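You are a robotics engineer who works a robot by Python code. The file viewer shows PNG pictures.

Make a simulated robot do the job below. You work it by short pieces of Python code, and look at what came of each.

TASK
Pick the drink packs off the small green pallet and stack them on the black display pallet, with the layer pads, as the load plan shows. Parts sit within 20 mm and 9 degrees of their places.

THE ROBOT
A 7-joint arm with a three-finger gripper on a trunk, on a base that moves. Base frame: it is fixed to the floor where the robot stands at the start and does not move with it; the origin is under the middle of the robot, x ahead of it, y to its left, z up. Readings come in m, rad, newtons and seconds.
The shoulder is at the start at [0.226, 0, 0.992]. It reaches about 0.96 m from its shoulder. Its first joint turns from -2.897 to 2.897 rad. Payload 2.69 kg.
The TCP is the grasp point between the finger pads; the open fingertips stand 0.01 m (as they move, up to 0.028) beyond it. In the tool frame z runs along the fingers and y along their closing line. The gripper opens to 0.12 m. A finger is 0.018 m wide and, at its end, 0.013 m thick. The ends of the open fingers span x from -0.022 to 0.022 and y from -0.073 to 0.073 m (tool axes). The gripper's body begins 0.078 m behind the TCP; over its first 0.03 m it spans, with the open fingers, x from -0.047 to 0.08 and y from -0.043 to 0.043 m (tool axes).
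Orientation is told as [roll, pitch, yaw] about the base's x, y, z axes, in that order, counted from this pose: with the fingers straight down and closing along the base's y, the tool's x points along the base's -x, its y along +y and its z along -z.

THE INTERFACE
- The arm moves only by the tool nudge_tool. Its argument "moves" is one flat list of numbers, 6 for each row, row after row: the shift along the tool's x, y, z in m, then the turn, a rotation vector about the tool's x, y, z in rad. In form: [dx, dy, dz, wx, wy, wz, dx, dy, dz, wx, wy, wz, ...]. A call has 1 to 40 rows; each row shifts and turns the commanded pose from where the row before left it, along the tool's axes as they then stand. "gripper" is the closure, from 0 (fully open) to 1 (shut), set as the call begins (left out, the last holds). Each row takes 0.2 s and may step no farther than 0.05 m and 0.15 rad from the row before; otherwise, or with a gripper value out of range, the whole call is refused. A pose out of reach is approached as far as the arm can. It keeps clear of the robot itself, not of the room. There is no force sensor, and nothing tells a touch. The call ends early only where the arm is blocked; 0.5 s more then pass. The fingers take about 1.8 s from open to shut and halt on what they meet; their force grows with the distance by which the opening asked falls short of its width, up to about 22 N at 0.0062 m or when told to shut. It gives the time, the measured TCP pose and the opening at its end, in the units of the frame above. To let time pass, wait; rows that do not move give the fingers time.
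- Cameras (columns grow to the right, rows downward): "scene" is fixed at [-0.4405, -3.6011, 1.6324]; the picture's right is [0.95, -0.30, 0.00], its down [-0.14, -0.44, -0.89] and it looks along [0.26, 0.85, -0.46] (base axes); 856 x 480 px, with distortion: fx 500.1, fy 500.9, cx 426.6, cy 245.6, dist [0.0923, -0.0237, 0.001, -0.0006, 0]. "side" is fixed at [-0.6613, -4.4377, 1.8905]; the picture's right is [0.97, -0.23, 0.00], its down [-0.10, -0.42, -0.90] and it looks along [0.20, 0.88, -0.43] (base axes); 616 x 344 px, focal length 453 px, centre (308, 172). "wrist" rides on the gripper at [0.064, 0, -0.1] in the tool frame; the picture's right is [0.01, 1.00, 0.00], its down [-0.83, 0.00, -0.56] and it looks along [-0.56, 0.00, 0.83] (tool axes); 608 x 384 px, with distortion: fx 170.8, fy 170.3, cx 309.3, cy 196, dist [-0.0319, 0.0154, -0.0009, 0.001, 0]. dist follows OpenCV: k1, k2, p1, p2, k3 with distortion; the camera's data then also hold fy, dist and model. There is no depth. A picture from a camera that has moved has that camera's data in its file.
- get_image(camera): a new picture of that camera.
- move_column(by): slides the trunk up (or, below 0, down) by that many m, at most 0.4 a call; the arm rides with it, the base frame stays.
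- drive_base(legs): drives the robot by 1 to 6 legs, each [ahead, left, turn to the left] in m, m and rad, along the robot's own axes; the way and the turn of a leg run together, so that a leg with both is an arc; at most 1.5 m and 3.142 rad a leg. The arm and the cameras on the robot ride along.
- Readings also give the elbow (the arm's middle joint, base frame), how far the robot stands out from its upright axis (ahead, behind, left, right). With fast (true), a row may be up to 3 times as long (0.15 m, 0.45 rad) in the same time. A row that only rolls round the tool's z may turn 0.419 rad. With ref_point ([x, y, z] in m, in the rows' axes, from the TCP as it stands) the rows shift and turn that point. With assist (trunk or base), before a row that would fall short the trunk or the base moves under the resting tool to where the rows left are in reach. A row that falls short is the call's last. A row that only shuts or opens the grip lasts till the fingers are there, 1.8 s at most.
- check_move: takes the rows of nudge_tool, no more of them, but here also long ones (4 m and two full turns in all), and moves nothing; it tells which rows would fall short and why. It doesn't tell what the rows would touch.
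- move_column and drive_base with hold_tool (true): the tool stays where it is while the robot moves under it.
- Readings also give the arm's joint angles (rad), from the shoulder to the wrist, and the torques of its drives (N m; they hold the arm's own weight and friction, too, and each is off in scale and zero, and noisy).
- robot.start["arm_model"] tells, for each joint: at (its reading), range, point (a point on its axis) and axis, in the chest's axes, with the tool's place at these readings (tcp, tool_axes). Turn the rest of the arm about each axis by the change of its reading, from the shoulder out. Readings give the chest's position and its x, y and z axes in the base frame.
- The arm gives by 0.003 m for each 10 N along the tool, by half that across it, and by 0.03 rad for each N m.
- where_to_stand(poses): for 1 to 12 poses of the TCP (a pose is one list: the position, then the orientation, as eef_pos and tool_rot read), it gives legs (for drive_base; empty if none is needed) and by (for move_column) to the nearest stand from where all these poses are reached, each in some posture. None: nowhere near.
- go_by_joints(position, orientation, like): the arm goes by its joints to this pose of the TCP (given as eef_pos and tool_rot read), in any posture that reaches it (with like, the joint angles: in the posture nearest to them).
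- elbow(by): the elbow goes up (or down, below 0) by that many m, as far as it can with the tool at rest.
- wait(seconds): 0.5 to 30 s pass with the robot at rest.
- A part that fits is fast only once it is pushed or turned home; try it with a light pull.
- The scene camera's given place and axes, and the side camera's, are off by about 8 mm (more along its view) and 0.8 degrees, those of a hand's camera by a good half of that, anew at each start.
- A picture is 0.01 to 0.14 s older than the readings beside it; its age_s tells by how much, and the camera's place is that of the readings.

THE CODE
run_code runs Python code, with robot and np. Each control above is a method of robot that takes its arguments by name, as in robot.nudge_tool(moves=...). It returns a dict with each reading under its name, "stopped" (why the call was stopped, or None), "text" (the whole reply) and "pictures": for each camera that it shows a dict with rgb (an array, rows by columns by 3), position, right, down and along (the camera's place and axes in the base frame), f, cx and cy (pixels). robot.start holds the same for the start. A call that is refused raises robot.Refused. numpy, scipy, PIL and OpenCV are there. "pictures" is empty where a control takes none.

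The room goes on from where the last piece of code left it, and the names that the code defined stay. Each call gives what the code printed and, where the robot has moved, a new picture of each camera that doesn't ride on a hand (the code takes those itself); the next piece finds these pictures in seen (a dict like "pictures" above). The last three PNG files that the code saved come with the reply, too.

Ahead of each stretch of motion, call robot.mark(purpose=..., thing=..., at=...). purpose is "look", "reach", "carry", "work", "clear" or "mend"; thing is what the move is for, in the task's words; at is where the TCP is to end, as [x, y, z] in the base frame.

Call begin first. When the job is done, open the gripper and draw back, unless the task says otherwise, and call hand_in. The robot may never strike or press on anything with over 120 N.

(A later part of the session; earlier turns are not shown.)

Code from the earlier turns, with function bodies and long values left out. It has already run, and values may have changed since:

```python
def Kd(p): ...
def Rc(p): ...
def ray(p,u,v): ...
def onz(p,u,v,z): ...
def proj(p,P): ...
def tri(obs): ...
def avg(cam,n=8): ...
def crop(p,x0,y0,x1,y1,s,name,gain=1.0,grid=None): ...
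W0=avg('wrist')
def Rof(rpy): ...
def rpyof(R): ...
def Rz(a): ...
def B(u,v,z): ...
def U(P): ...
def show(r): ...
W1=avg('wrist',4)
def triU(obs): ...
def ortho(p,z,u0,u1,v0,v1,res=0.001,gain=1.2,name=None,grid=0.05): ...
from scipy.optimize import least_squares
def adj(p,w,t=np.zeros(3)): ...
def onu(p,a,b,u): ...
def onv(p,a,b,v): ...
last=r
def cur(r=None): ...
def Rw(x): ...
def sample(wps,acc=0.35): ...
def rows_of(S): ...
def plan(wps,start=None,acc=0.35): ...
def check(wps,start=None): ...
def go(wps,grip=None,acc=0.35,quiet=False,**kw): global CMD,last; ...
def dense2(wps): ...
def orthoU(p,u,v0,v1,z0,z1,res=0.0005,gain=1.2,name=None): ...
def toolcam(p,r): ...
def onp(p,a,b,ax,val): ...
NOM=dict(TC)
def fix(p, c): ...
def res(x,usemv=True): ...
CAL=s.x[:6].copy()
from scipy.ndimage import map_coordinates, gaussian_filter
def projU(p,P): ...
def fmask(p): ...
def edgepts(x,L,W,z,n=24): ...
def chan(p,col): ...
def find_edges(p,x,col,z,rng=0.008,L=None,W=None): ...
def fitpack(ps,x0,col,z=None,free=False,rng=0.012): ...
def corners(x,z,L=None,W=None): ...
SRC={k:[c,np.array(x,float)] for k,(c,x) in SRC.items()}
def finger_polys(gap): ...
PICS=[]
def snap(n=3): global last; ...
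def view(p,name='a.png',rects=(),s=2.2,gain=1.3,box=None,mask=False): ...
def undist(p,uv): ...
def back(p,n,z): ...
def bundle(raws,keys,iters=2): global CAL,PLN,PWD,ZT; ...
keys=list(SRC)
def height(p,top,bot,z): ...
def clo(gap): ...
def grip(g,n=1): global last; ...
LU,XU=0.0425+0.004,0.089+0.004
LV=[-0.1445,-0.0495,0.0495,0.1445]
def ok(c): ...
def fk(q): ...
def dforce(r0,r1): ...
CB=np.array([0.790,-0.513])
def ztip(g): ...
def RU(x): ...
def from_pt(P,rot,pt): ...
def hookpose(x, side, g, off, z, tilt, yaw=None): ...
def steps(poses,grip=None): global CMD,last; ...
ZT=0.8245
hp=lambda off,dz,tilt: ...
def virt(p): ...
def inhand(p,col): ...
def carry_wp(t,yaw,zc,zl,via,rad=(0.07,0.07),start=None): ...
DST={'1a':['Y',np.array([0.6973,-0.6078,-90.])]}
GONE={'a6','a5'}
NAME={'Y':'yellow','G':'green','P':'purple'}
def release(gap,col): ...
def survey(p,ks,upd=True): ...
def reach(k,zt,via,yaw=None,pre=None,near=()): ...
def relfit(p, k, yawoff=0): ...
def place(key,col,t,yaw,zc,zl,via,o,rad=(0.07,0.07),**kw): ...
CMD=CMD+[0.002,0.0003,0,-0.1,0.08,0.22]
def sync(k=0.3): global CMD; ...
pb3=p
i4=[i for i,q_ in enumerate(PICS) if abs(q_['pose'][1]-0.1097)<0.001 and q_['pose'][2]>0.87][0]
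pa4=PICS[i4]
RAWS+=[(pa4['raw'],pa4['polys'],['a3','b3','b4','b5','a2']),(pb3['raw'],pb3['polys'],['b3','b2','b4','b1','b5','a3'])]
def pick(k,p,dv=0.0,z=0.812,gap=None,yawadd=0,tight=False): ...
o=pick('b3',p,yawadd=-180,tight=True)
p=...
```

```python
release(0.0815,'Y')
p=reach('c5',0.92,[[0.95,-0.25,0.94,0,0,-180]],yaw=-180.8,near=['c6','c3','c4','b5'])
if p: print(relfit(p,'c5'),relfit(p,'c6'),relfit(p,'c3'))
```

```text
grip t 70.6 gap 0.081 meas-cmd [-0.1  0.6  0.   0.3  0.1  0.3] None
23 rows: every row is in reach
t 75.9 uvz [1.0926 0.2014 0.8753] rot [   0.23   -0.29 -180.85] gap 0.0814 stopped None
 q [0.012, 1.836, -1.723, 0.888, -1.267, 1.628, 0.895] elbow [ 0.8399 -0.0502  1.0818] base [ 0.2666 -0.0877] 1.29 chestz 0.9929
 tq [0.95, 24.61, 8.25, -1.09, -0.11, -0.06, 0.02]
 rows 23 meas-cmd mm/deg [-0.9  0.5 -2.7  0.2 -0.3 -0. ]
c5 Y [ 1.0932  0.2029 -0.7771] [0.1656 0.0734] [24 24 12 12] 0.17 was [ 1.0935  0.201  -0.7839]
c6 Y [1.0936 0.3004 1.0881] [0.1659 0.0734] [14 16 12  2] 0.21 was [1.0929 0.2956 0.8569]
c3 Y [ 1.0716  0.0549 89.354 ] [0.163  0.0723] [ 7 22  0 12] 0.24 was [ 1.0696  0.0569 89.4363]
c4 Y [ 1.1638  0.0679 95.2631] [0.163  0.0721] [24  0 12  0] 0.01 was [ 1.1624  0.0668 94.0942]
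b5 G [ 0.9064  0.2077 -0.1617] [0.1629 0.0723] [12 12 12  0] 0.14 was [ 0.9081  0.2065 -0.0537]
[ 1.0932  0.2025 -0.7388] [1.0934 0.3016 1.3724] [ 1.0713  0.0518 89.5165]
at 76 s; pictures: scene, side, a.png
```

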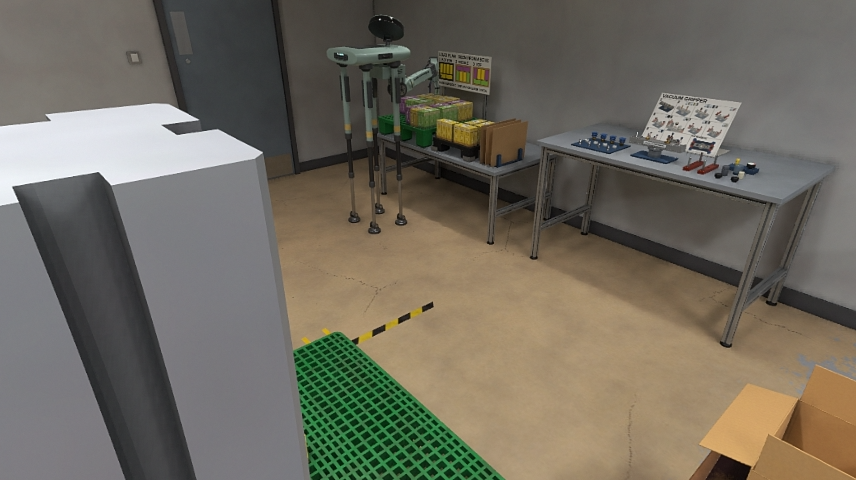

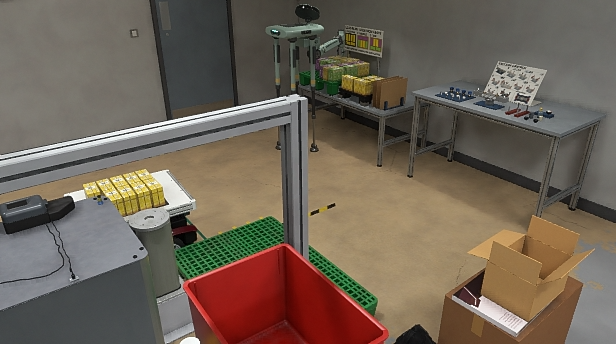

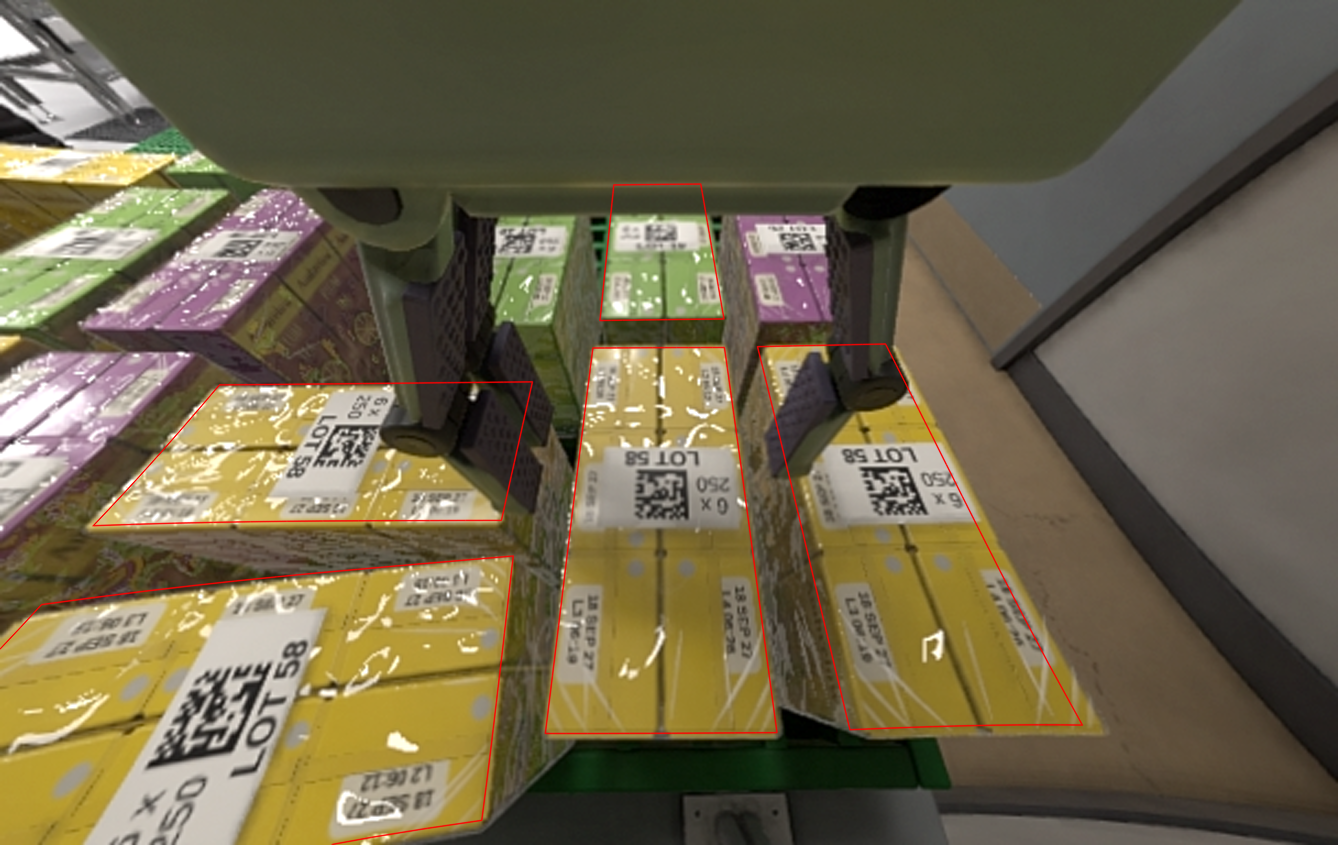

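```python
def cmdcam(p):
    q=fix(NOM,CAL); c_=cur(); pose=CMD.copy(); pose[3:5]=0.5*(CMD[3:5]+c_[3:5]); R=Rw(pose)
    v={j:p[j] for j in('rgb','f','cx','cy','fy','dist','polys')}
    for j in('right','down','along','position'): v[j]=R@q[j]
    v['position']=v['position']+B(*CMD[:3]); return v
DIM={'Y':(0.1635,0.0724),'G':(0.1635,0.0722),'P':(0.1632,0.0716)}
def relfit(p,k,z=None,D=None):
    col,x0=(D or SRC)[k]; v=cmdcam(p); cz=U(v['position'])[2]; fixed=z is not None; z=z or ZT
    for j in range(1 if fixed else 3):
        f=fitpack([v],x0,col,z=z,free=True)
        if f is None: return None
        if not fixed and j<2:
            sW=DIM[col][1]/f['dims'][1]; sL=DIM[col][0]/f['dims'][0]
            z=cz-(cz-z)*((0.7*sL+0.3*sW) if min(f['n'][2:])>=5 else sW)
    return np.r_[f['x'],z]
def pick(k,p,dv=0.0,gap=None,yawadd=0,tight=False,depth=0.0122):
    col,xa=SRC[k]; x=relfit(p,k); print(' rel',x); z=x[3]-depth
    yaw=x[2]+yawadd; a=np.radians(x[2]); x[:2]+=dv*np.array([-np.sin(a),np.cos(a)])
    robot.mark(purpose='reach',thing=NAME[col]+' drink pack',at=B(x[0],x[1],z).tolist())
    r0=last; gr=None if gap is None else clo(gap); e0=cur()[2]-CMD[2]
    for zz in([z+0.029,z] if tight else [z]):
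        w=[([x[0],x[1],z+0.055,0,0,yaw],0.003,0.3)] if CMD[2]>z+0.057 else []
        go(w+[([x[0],x[1],zz,0,0,yaw],0,0.4)],grip=gr,quiet=True)
        if last['stopped'] or cur()[2]-zz-min(e0,0)*0.5>0.0037: 
            print('BLOCKED',dforce(r0,last)); show(last); view(snap(),rects=[corners(x,ZT)]); return None
    grip(0.5); q=snap(); o=inhand(q,col); GONE.add(k)
    view(q,rects=[corners(cur()[[0,1,5]],ZT)]); return o
print(relfit(p,'c5')); z_=relfit(p,'c5')[3]; print([relfit(p,k,z_) for k in('c6','c3','c4')])
o=pick('c5',p,yawadd=-180,tight=True,dv=0.0005)
if o is not None and last['finger_gap']>0.07:
    p=place('1e','Y',[CB[0]+LU,CB[1]+LV[2]],-180,0.7725,0.99,[[0.95,-0.15,0.99,0,0,-180]],o)
```

```text
[ 1.0946  0.2023 -0.7424  0.828 ]
[array([1.0948, 0.2987, 1.3334, 0.828 ]), array([ 1.0731,  0.057 , 89.4747,  0.828 ]), array([ 1.1648,  0.0679, 95.343 ,  0.828 ])]
 rel [ 1.0946  0.2023 -0.7424  0.828 ]
 rows 3 meas-cmd mm/deg [-0.3 -1.8 -3.1  0.2 -0.3 -0.1]
 rows 3 meas-cmd mm/deg [-0.4 -0.8 -3.3  0.2 -0.3 -0.1]
 grip t 78.6 gap 0.0749 meas-cmd [-0.3  0.8 -1.6  0.  -0.3 -0.1] None
 inhand along,across,turn,top [ 1.7  0.3 -0.1 11.9] [0.164  0.0725] [17 14 12 12]
31 rows: every row is in reach
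t 85.1 uvz [ 0.8385 -0.4638  0.7723] rot [  -0.06   -0.11 -180.11] gap 0.0749 stopped None
 q [1.719, 1.627, -1.576, 1.759, -1.518, 1.557, 0.058] elbow [ 0.4768 -0.4503  1.0115] base [ 0.2666 -0.0877] 1.29 chestz 0.993
 tq [0.09, 18.33, 11.8, 0.11, 0.13, 0.07, 0.17]
 rows 31 meas-cmd mm/deg [ 0.4 -0.3  3.  -0.1 -0.1 -0.1]
 inhand along,across,turn,top [ 1.3 -0.   0.  12.3] [0.1631 0.0725] [17 22 12 12]
1e ['Y', array([   0.8372,   -0.4638, -180.0948])] wanted [np.float64(0.8365), np.float64(-0.4635)]
at 85 s; pictures: scene, side, a.png
```

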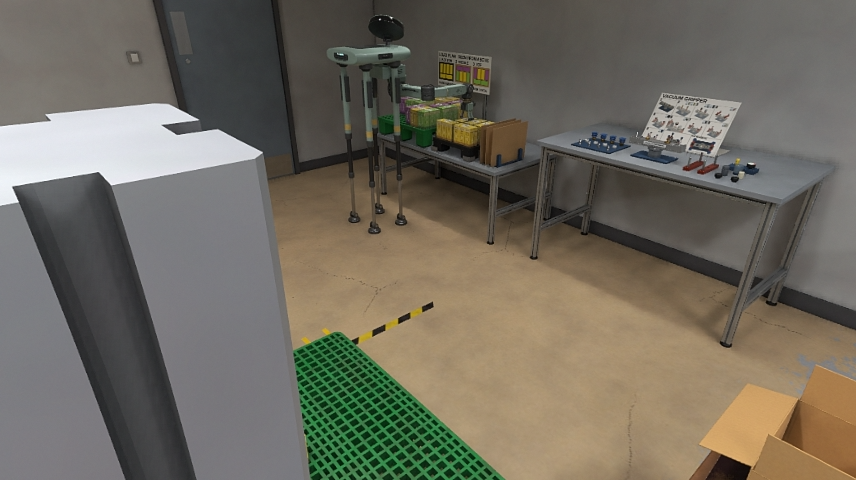

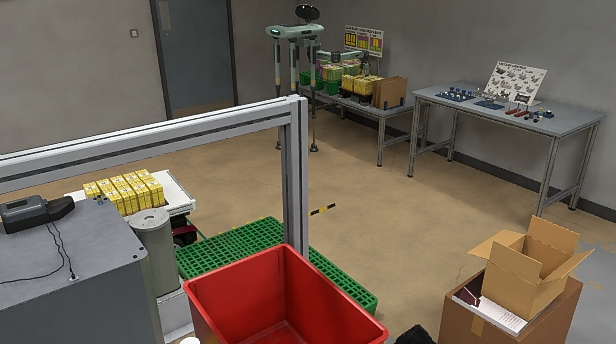

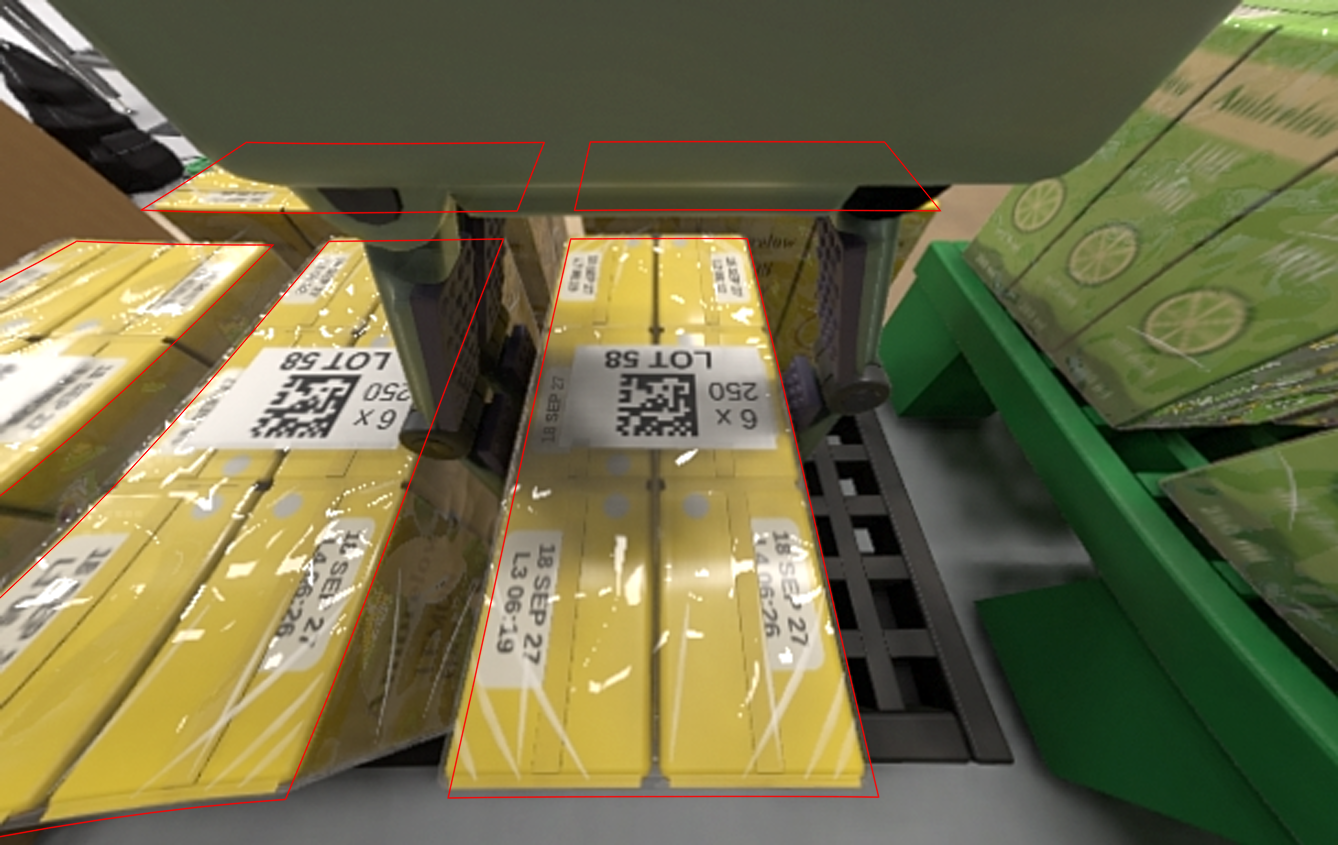

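```python
release(0.0835,'Y')
def reach_hook(k,zt,via,yaw,tilt=28,g=0.098,near=(),side=-1):
    col,x=SRC[k]; pre=hookpose(x,side,g,0.0035,ZT+g*np.sin(np.radians(tilt))+0.016,tilt,yaw=yaw)
    w1=[([CMD[0],CMD[1],zt,0,0,CMD[5]],(zt-CMD[2]-0.05,0.1),0.9)]+[(w,0.25,1) for w in via]+[(pre+[0,0,0.035,0,0,0],(0.1,0.035),1),(pre,0,0.7)]
    if not ok(check(w1)): return None
    robot.mark(purpose='reach',thing=NAME[col]+' drink pack',at=B(x[0],x[1],0.812).tolist())
    go(w1); p=snap(); survey(p,[k]+list(near))
    view(p,rects=[corners(SRC[j][1],ZT) for j in [k]+list(near) if j not in GONE]); return p
p=reach_hook('c1',0.92,[],-180+1.5,near=['c2','b1','b2'])
x=relfit(p,'c1'); print(x,relfit(p,'c2',x[3]))
```

```text
grip t 85.7 gap 0.0835 meas-cmd [ 0.1 -1.  -1.4 -0.1 -0.2 -0.1] None
14 rows: every row is in reach
t 88.9 uvz [ 1.0811 -0.185   0.8777] rot [ -27.85   -0.34 -178.56] gap 0.0835 stopped None
 q [0.948, 1.651, -1.426, 1.19, -1.077, 1.609, 0.29] elbow [ 0.7314 -0.3524  1.0275] base [ 0.2666 -0.0877] 1.29 chestz 0.9928
 tq [0.92, 21.81, 10.83, 0.43, 0.47, -0.26, 0.05]
 rows 14 meas-cmd mm/deg [ 1.   0.5 -2.1  0.2 -0.3 -0.1]
c1 Y [ 1.0791 -0.1772  1.2634] [0.1651 0.0844] [24 14 12 11] 0.15 was [ 1.0798 -0.1753  1.4771]
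c2 P [ 1.0913 -0.0804 -0.9757] [0.1655 0.073 ] [15 24 12  6] 0.42 was [ 1.0912 -0.0855 -0.2069]
b1 G [ 0.9079 -0.18   -0.7665] [0.1629 0.0802] [22 12 11  0] 0.16 was [ 0.9104 -0.1803 -0.5299]
b2 P [ 0.9083 -0.0793 -1.7556] [0.164  0.0723] [15 24  8 12] 0.26 was [ 0.9109 -0.0847 -1.662 ]
[ 1.0822 -0.18    1.2649  0.8334] [ 1.0938 -0.0879 -0.9344  0.8334]
at 89 s; pictures: scene, side, a.png
```

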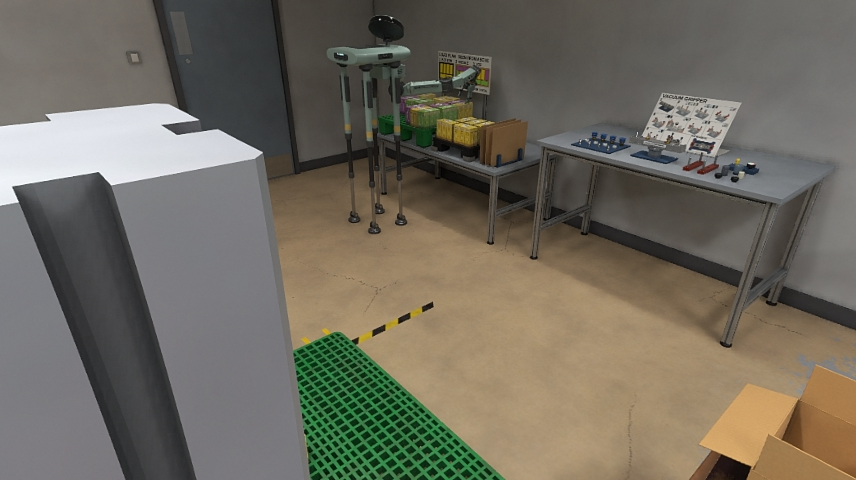

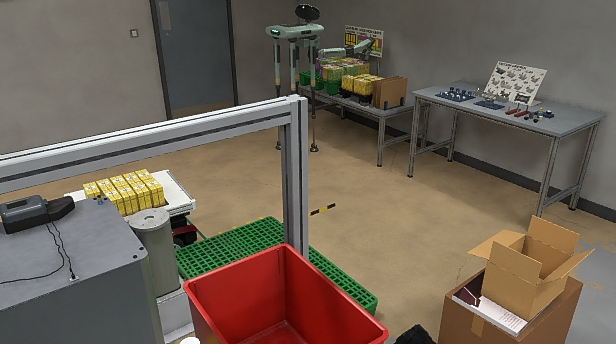

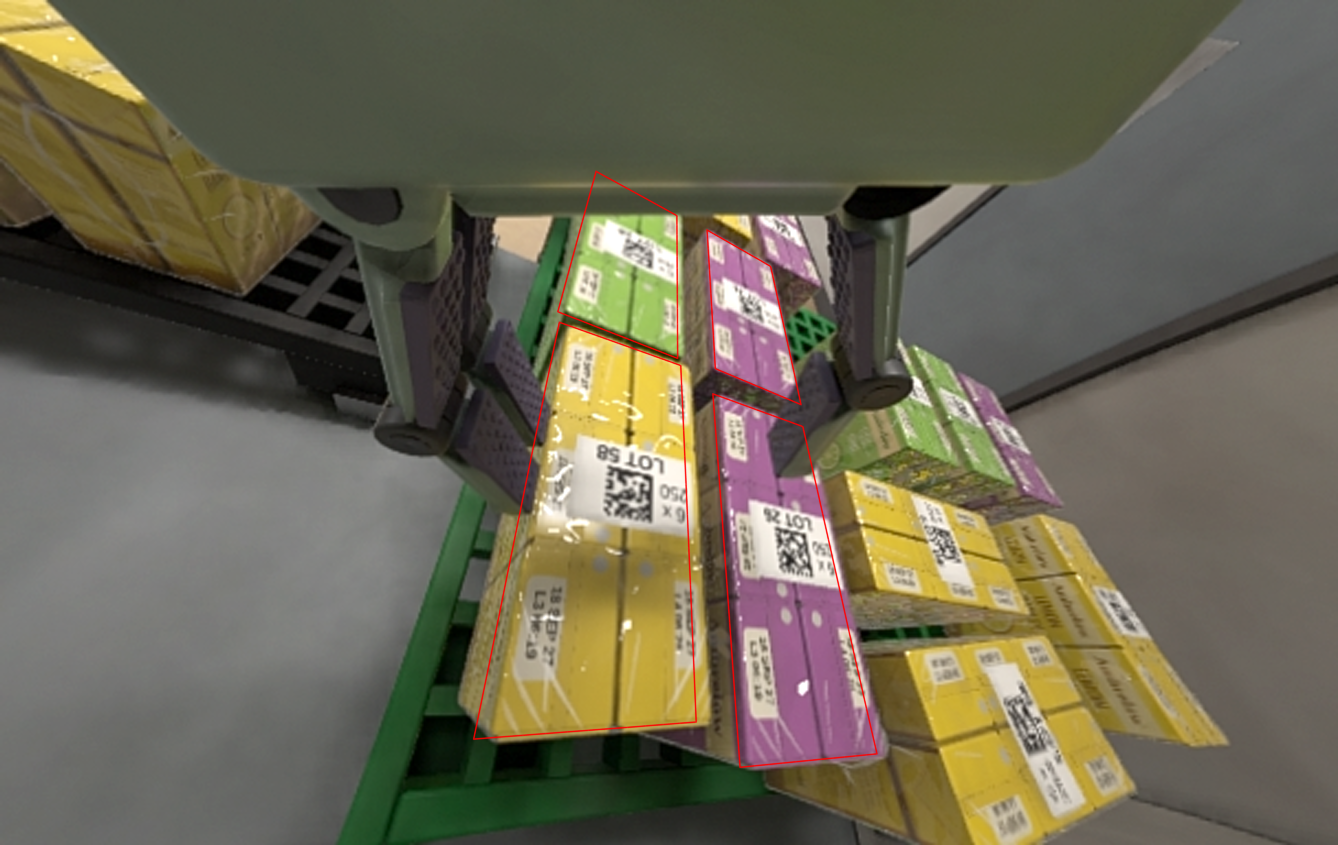

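```python
def seam(v,x,z,rng=0.008):
    a=np.radians(x[2]); e1=np.array([np.cos(a),np.sin(a),0]); e2=np.array([-np.sin(a),np.cos(a),0]); c=np.array([x[0],x[1],z])
    ts=np.r_[np.linspace(-0.075,-0.022,20),np.linspace(0.022,0.075,20)]; ds=np.arange(-rng,rng,0.0001)
    S=c+ts[:,None,None]*e1+ds[None,:,None]*e2; uv=projU(v,S).reshape(len(ts),len(ds),2)
    if 'fm' not in v: v['fm']=fmask(v)
    okk=(map_coordinates(v['fm'],[uv[...,1],uv[...,0]],order=0,cval=1).max(1)==0)
    pr=map_coordinates(v['rgb'].astype(float).sum(2),[uv[...,1],uv[...,0]],order=3)
    dg=gaussian_filter(pr,(0,7))-gaussian_filter(pr,(0,25)); d=ds[dg.argmin(1)]
    if okk.sum()<6: return None
    s=least_squares(lambda y:(y[0]+y[1]*ts[okk]-d[okk])/0.0003,[np.median(d[okk]),0],loss='cauchy',x_scale=[.001,.01])
    return np.r_[c[:2]+s.x[0]*e2[:2],x[2]+np.degrees(s.x[1])],int(okk.sum()),float(np.median(abs(s.fun))*0.3)
def relfit(p,k,z=None,D=None):
    col,x0=(D or SRC)[k]; v=cmdcam(p); cz=U(v['position'])[2]; fixed=z is not None; z=z or ZT; x=np.array(x0,float)
    for j in range(1 if fixed else 3):
        sm=seam(v,x,z); x=sm[0] if sm else x
        f=fitpack([v],x,col,z=z,free=True,rng=0.008)
        if f is None: return None
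        if not fixed and j<2:
            sW=DIM[col][1]/f['dims'][1]; sL=DIM[col][0]/f['dims'][0]; good=min(f['n'][2:])>=5
            s_=(0.7*sL+0.3*sW if abs(sW-sL)<0.015 else sL) if good else (sW if abs(sW-1)<0.035 else 1)
            o_=U(v['position']); x[:2]=o_[:2]+(f['x'][:2]-o_[:2])*s_; z=cz-(cz-z)*s_
    x=f['x']; sm=seam(v,x,z)
    if sm and sm[2]<0.3:
        if np.linalg.norm(sm[0][:2]-x[:2])>0.0008: print('  ',k,'seam differs from edges by mm',((sm[0]-x)*[1000,1000,1]).round(1))
        x=sm[0]
    return np.r_[x,z]
x=relfit(p,'c1'); print(x,relfit(p,'c2',x[3]),relfit(p,'c2'))
ortho(cmdcam(p),x[3],0.98,1.2,-0.25,-0.03,0.00025,1.1,name='b.png',grid=0.02);
```

```text
[ 1.0797 -0.1725  1.2599  0.8281] [ 1.0919 -0.0829  0.0622  0.8281] [ 1.092  -0.0832  0.0378  0.8285]
at 89 s; pictures: b.png
```

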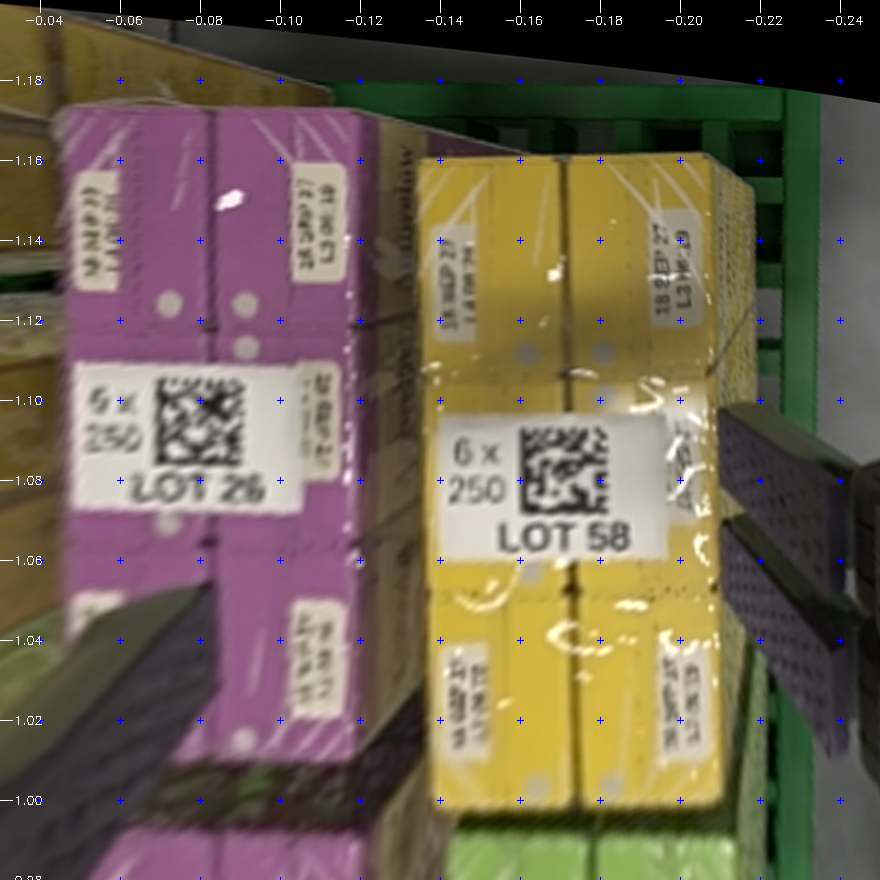

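```python
def hook(k,x,yawadd,tilt=28,g=0.098,off0=3.5,push=4.5,side=-1,d0=0.5):
    yaw=x[2]+yawadd; f=tilt/28
    hp=lambda off,dz,tl: hookpose(x[:3],side,g,off/1000,x[3]+dz/1000,tl,yaw=yaw)
    r0=last; e0=cur()[2]-CMD[2]; a=CMD.copy(); A=hp(off0,g*np.sin(np.radians(tilt))*1000+6,tilt)
    steps([A,hp(off0,28,tilt),hp(off0,10,tilt),hp(off0,3,tilt),hp(off0,d0,tilt),hp(off0-3,d0-1.5,tilt),hp(1.5-push,d0-4,tilt),hp(-push,d0-7,26*f),hp(-push,d0-11,21*f)],grip=clo(g-0.0008))
    F=dforce(r0,last); print(' force',F)
    if last['stopped'] or cur()[2]-CMD[2]-e0>0.005:
        print('BLOCKED'); view(snap(),s=3.5,box=(140,10,460,290)); return None
    return hp
def hook2(k,hp,push=4.5,back=0.0055,side=-1,g=0.098):
    col=SRC[k][0]; r0=last
    steps([hp(-push,-16,14),hp(-push,-23,7),hp(-push,-29,2),hp(-push,-31.5,0)]); print(' force',dforce(r0,last))
    a=CMD.copy(); y=np.radians(a[5]); a[:2]+=side*back*np.array([-np.sin(y),np.cos(y)])
    steps([a,a,a],grip=0.5); q=snap(); o=inhand(q,col); GONE.add(k)
    view(q,rects=[corners(cur()[[0,1,5]],ZT)]); return o
robot.mark(purpose='reach',thing='yellow drink pack',at=B(x[0],x[1]-0.008,0.813).tolist())
hp=hook('c1',x,-180)
if hp: o=hook2('c1',hp)
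```

```text
t 91.0 uvz [ 1.0798 -0.188   0.8198] rot [ -21.89   -0.11 -178.56] gap 0.1001 stopped None
 q [0.955, 1.614, -1.511, 1.262, -1.182, 1.527, 0.305] elbow [ 0.7323 -0.3572  1.0128] base [ 0.2667 -0.0876] 1.29 chestz 0.9922
 tq [4.26, 19.54, 6.3, -0.96, -1.23, 0.44, -0.08]
 meas-cmd mm/deg [-0.3  3.1  1.9 -0.9 -0.1  0.2]
 force [2.1524 5.5732 7.5237]
t 92.3 uvz [ 1.08   -0.1878  0.8125] rot [   0.06    0.   -178.79] gap 0.0982 stopped None
 q [0.871, 1.754, -1.648, 1.377, -1.379, 1.534, 0.489] elbow [ 0.7525 -0.334   1.0557] base [ 0.2666 -0.0877] 1.29 chestz 0.9925
 tq [0.71, 21.2, 10.25, -1.1, -0.15, 0.05, 0.1]
 meas-cmd mm/deg [-0.1 -0.3 -3.2  0.1  0.  -0. ]
 force [-5.702  -5.259  -4.3547]
t 92.9 uvz [ 1.0795 -0.1795  0.8143] rot [   0.06   -0.06 -178.5 ] gap 0.0749 stopped None
 q [0.866, 1.756, -1.644, 1.384, -1.372, 1.534, 0.501] elbow [ 0.7519 -0.3326  1.0567] base [ 0.2667 -0.0876] 1.29 chestz 0.9926
 tq [2.7, 20.8, 8.22, -1.79, -1.07, 0.26, 0.17]
 meas-cmd mm/deg [-0.4  2.5 -1.4  0.1 -0.1  0.2]
 inhand along,across,turn,top [-0.1  0.1  0.  10.6] [0.1639 0.0725] [18 23 12 12]
at 93 s; pictures: scene, side, a.png
```

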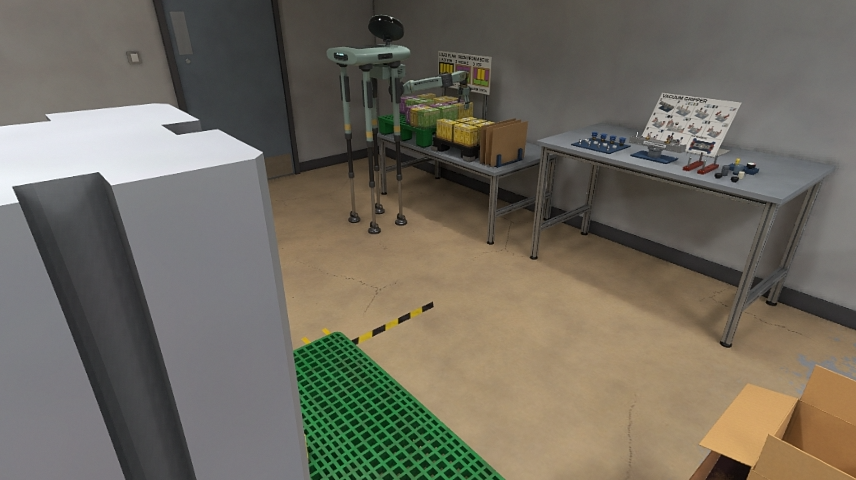

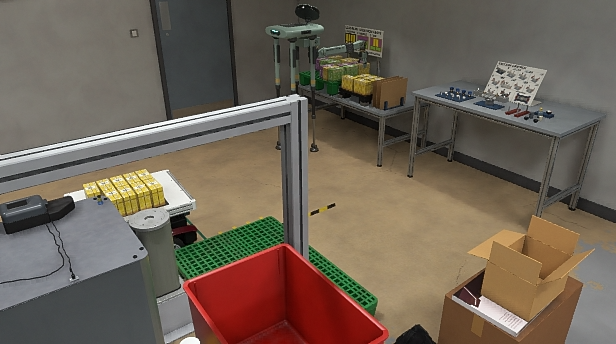

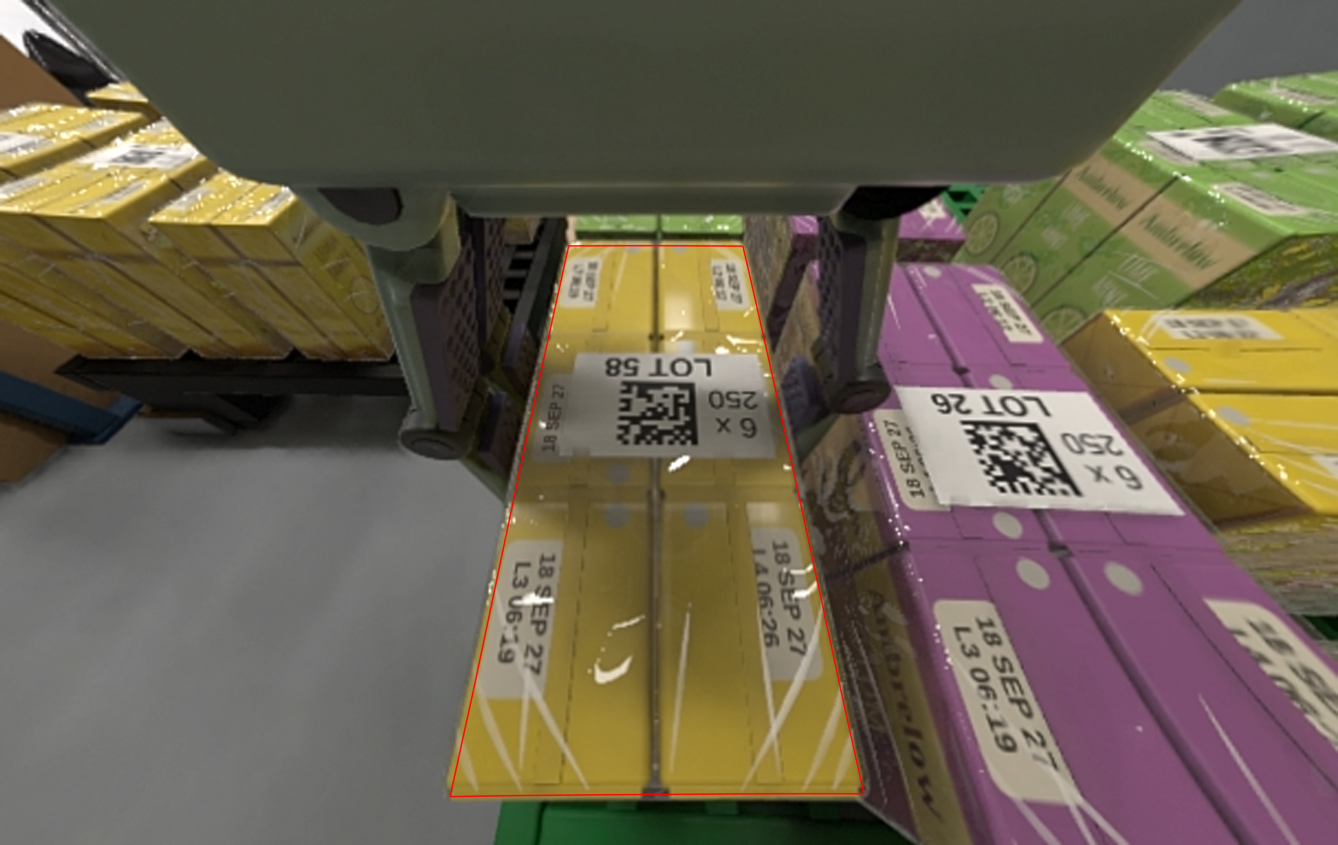

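```python
def carry_wp(t,yaw,zc,zl,via,rad=(0.07,0.07),start=None,lift=(0,0)):
    s=CMD if start is None else start; wp=[]
    if any(lift): wp.append(([s[0]+lift[0],s[1]+lift[1],s[2]+0.03,0,0,s[5]],0.01,0.5))
    wp+=[([s[0]+lift[0],s[1]+lift[1],zl,0,0,s[5]],(zl-(s[2]+0.138),0.08),0.7)]
    for w in via: wp.append((w,0.25,0.9))
    wp+=[([t[0],t[1],max(zl,zc+0.06) if not via else via[-1][2],0,0,yaw],rad,0.9),([t[0],t[1],zc+0.008,0,0,yaw],0,0.7),([t[0],t[1],zc-0.0035,0,0,yaw],0,0.15)]
    return wp
def place(key,col,t,yaw,zc,zl,via,o,rad=(0.07,0.07),lift=(0,0),wp=None,**kw):
    a=np.radians(yaw); tt=np.array(t)-o[0]/1000*np.array([np.cos(a),np.sin(a)])
    zc=zc-(o[3]-12.5)/1000*0.8
    wp=wp(tt,zc) if wp else carry_wp(tt,yaw,zc,zl,via,rad,lift=lift); c=check(wp)
    if not ok(c): return None
    robot.mark(purpose='carry',thing=NAME[col]+' drink pack',at=B(tt[0],tt[1],zc).tolist())
    go(wp,acc=0.25,**kw); p=snap(); o2=inhand(p,col); c_=cur()
    if o2 is None: o2=o
    DST[key]=[col,np.r_[c_[:2]+o2[0]/1000*np.array([np.cos(a),np.sin(a)]),c_[5]+o2[2]]]
    print(key,DST[key],'wanted',np.array(t),'top',round(c_[2]+o2[3]/1000,4))
    view(p,rects=[corners(d[1],c_[2]+o2[3]/1000) for j,d in DST.items() if j[0]==key[0]]); return p
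p=place('1f','Y',[CB[0]+LU,CB[1]+LV[3]],-180,0.7725,0.99,[],o,lift=(0.004,0))
```

```text
21 rows: every row is in reach
t 97.5 uvz [ 0.8375 -0.3685  0.7756] rot [  -0.17   -0.23 -179.99] gap 0.0749 stopped None
 q [1.698, 1.649, -1.576, 2.004, -1.497, 1.536, 0.319] elbow [ 0.484  -0.449   1.0234] base [ 0.2667 -0.0876] 1.29 chestz 0.9929
 tq [0.63, 15.83, 9.95, -0.81, -0.61, 0.01, 0.16]
 rows 22 meas-cmd mm/deg [ 1.1 -0.   5.1 -0.2 -0.2  0. ]
 inhand along,across,turn,top [-0.3 -0.   0.1 10.7] [0.1632 0.0725] [18 23 12 12]
1f ['Y', array([   0.8377,   -0.3685, -179.9082])] wanted [ 0.8365 -0.3685] top 0.7863
at 98 s; pictures: scene, side, a.png
```

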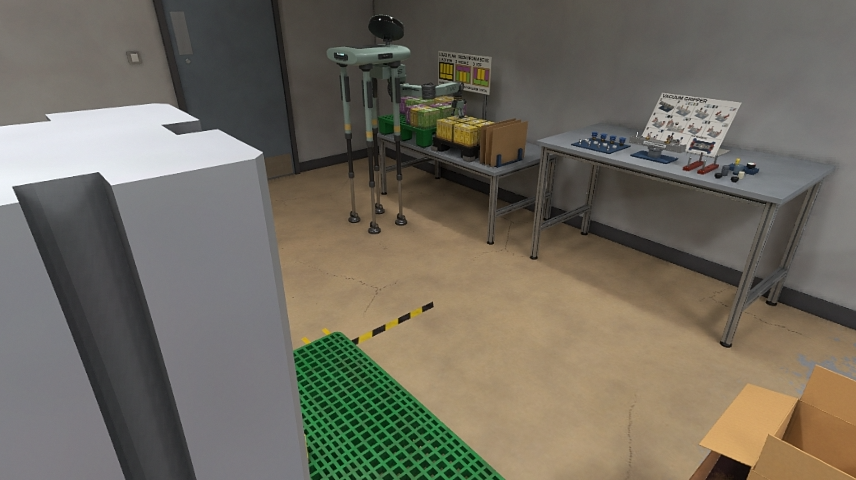

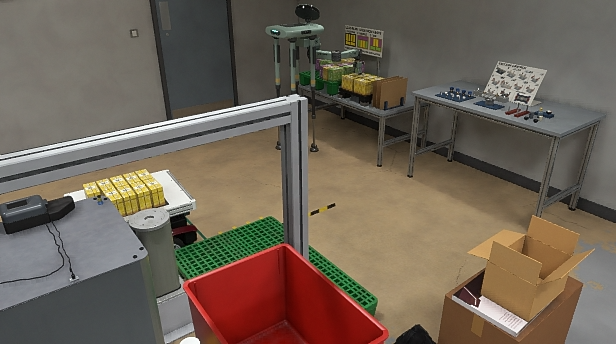

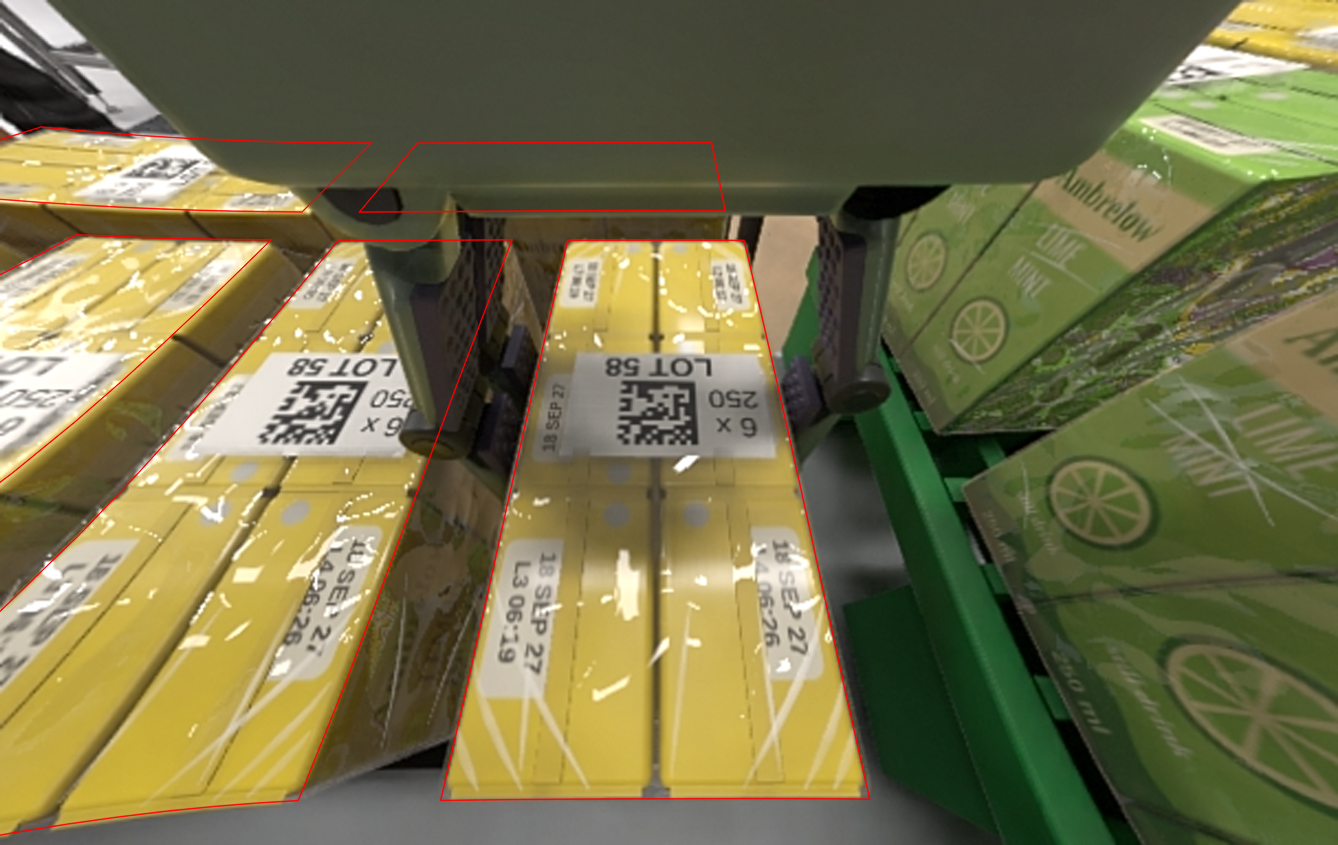

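```python
for i,q_ in enumerate(PICS): print(i,q_['pose'].round(3))
crop(W0,130,190,290,300,8,'a.png',2.0,10)
crop(W1,0,0,150,260,4,'b.png',2.0,20)
crop(PICS[3],400,190,608,384,5,'c.png',1.5,10);
```

```text
0 [ 0.73   0.29   0.884 -0.057  0.057  0.09 ]
1 [ 0.732  0.301  0.811  0.057  0.115 -1.342]
2 [ 0.731  0.299  0.86   0.     0.115 -1.342]
3 [  0.7    -0.612   0.789  -0.286   0.172 -89.864]
4 [  0.697  -0.608   0.773   0.057   0.172 -89.75 ]
5 [  0.733   0.204   0.876 -22.059   0.286   0.95 ]
6 [  0.732   0.209   0.829 -19.423  -0.172   1.007]
7 [  0.732   0.209   0.829 -19.423  -0.172   1.007]
8 [  0.732   0.205   0.819 -28.476   0.172   0.95 ]
9 [  0.734   0.212   0.816 -28.132   0.229   0.95 ]
10 [0.731 0.212 0.812 0.057 0.    1.064]
11 [ 0.732  0.205  0.813 -0.229  0.     0.892]
12 [  0.697  -0.418   0.773  -0.229  -0.057 -89.979]
13 [ 0.729  0.11   0.878 -0.229  0.057  1.179]
14 [0.73  0.11  0.813 0.    0.115 0.72 ]
15 [   0.841   -0.657    0.772   -0.115    0.    -179.647]
16 [   0.912    0.009    0.877    0.229   -0.344 -179.99 ]
17 [   0.91     0.012    0.812    0.172   -0.229 -179.589]
18 [   0.837   -0.563    0.77     0.057   -0.172 -179.704]
19 [   1.093    0.201    0.875    0.229   -0.286 -180.85 ]
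20 [   1.094    0.204    0.814    0.      -0.286 -180.85 ]
21 [   0.839   -0.464    0.772   -0.057   -0.115 -180.105]
22 [   1.081   -0.185    0.878  -27.846   -0.344 -178.558]
23 [   1.079   -0.179    0.814    0.057   -0.057 -178.501]
24 [   0.837   -0.369    0.776   -0.172   -0.229 -179.99 ]
at 98 s; pictures: a.png, b.png, c.png
```

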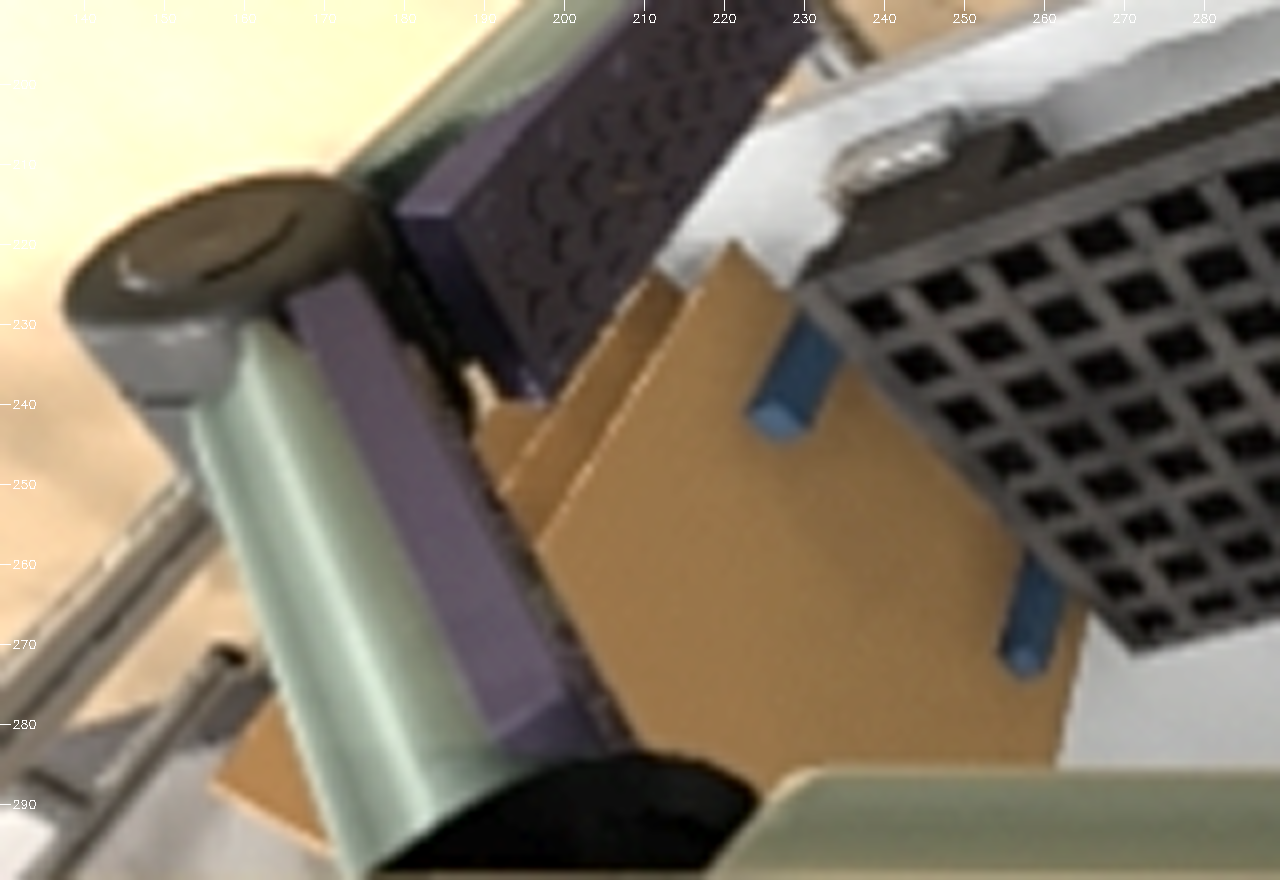

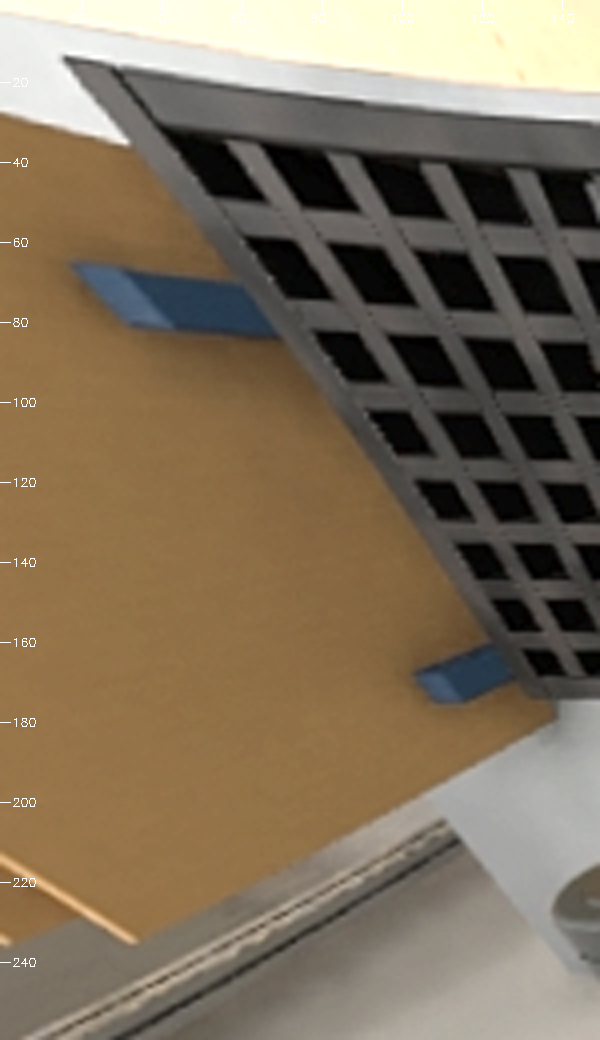

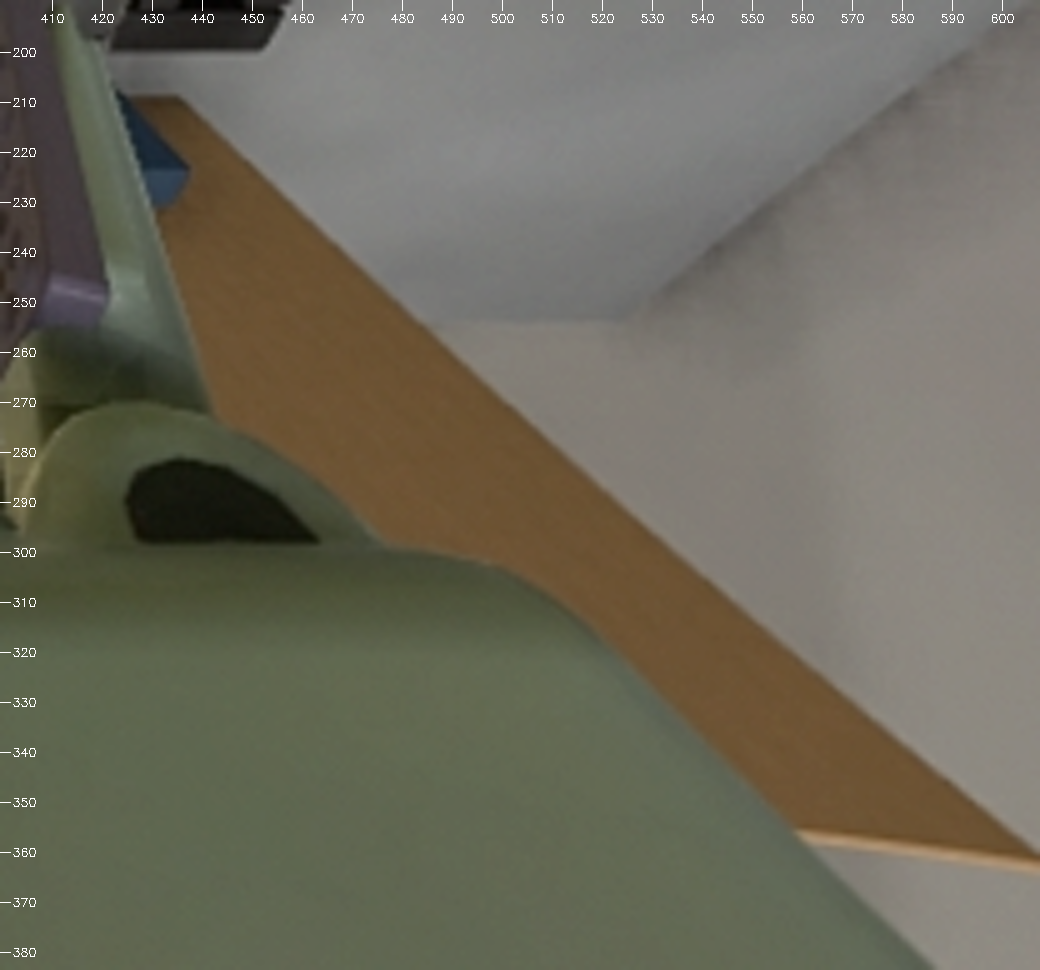

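```python
w0,w1=fix(W0,CAL),fix(W1,CAL); P3=fix(PICS[3]['raw'],CAL); P5=fix(PICS[5]['raw'],CAL); P15=fix(PICS[15]['raw'],CAL)
print('back bottom',triU([(w1,138.5,178.5),(P3,435.5,208.7)]))
print('back top',triU([(w1,33.7,234.8),(P3,610,362.5)]))
print('post back top',triU([(w0,257.7,271.5),(w1,110,171)]),'post front top',triU([(w0,227,241.5),(w1,31,73)]))
print('front bottom',U(onz(w0,221,219.3,0.575)))
crop(PICS[5],0,100,130,260,7,'a.png',2.0,10)
crop(PICS[15],420,0,608,384,3,'b.png',2.0,20);
Sn=avg('scene',6); crop(Sn,420,95,540,180,10,'c.png',1.4,10);
```

```text
back bottom (array([ 0.9999, -0.7962,  0.5677]), [array([ 0.3, -0.3]), array([0.4, 0.4])])
back top (array([ 1.0072, -0.7978,  0.8221]), [array([ 0.3, -0.1]), array([0.3, 0.5])])
post back top (array([ 0.942 , -0.7922,  0.6307]), [array([-0.4,  0.6]), array([ 1.2, -0.4])]) post front top (array([ 0.7192, -0.79  ,  0.6341]), [array([-0.5,  0.6]), array([ 2.2, -0. ])])
front bottom [ 0.6472 -0.7898  0.575 ]
at 98 s; pictures: a.png, b.png, c.png
```

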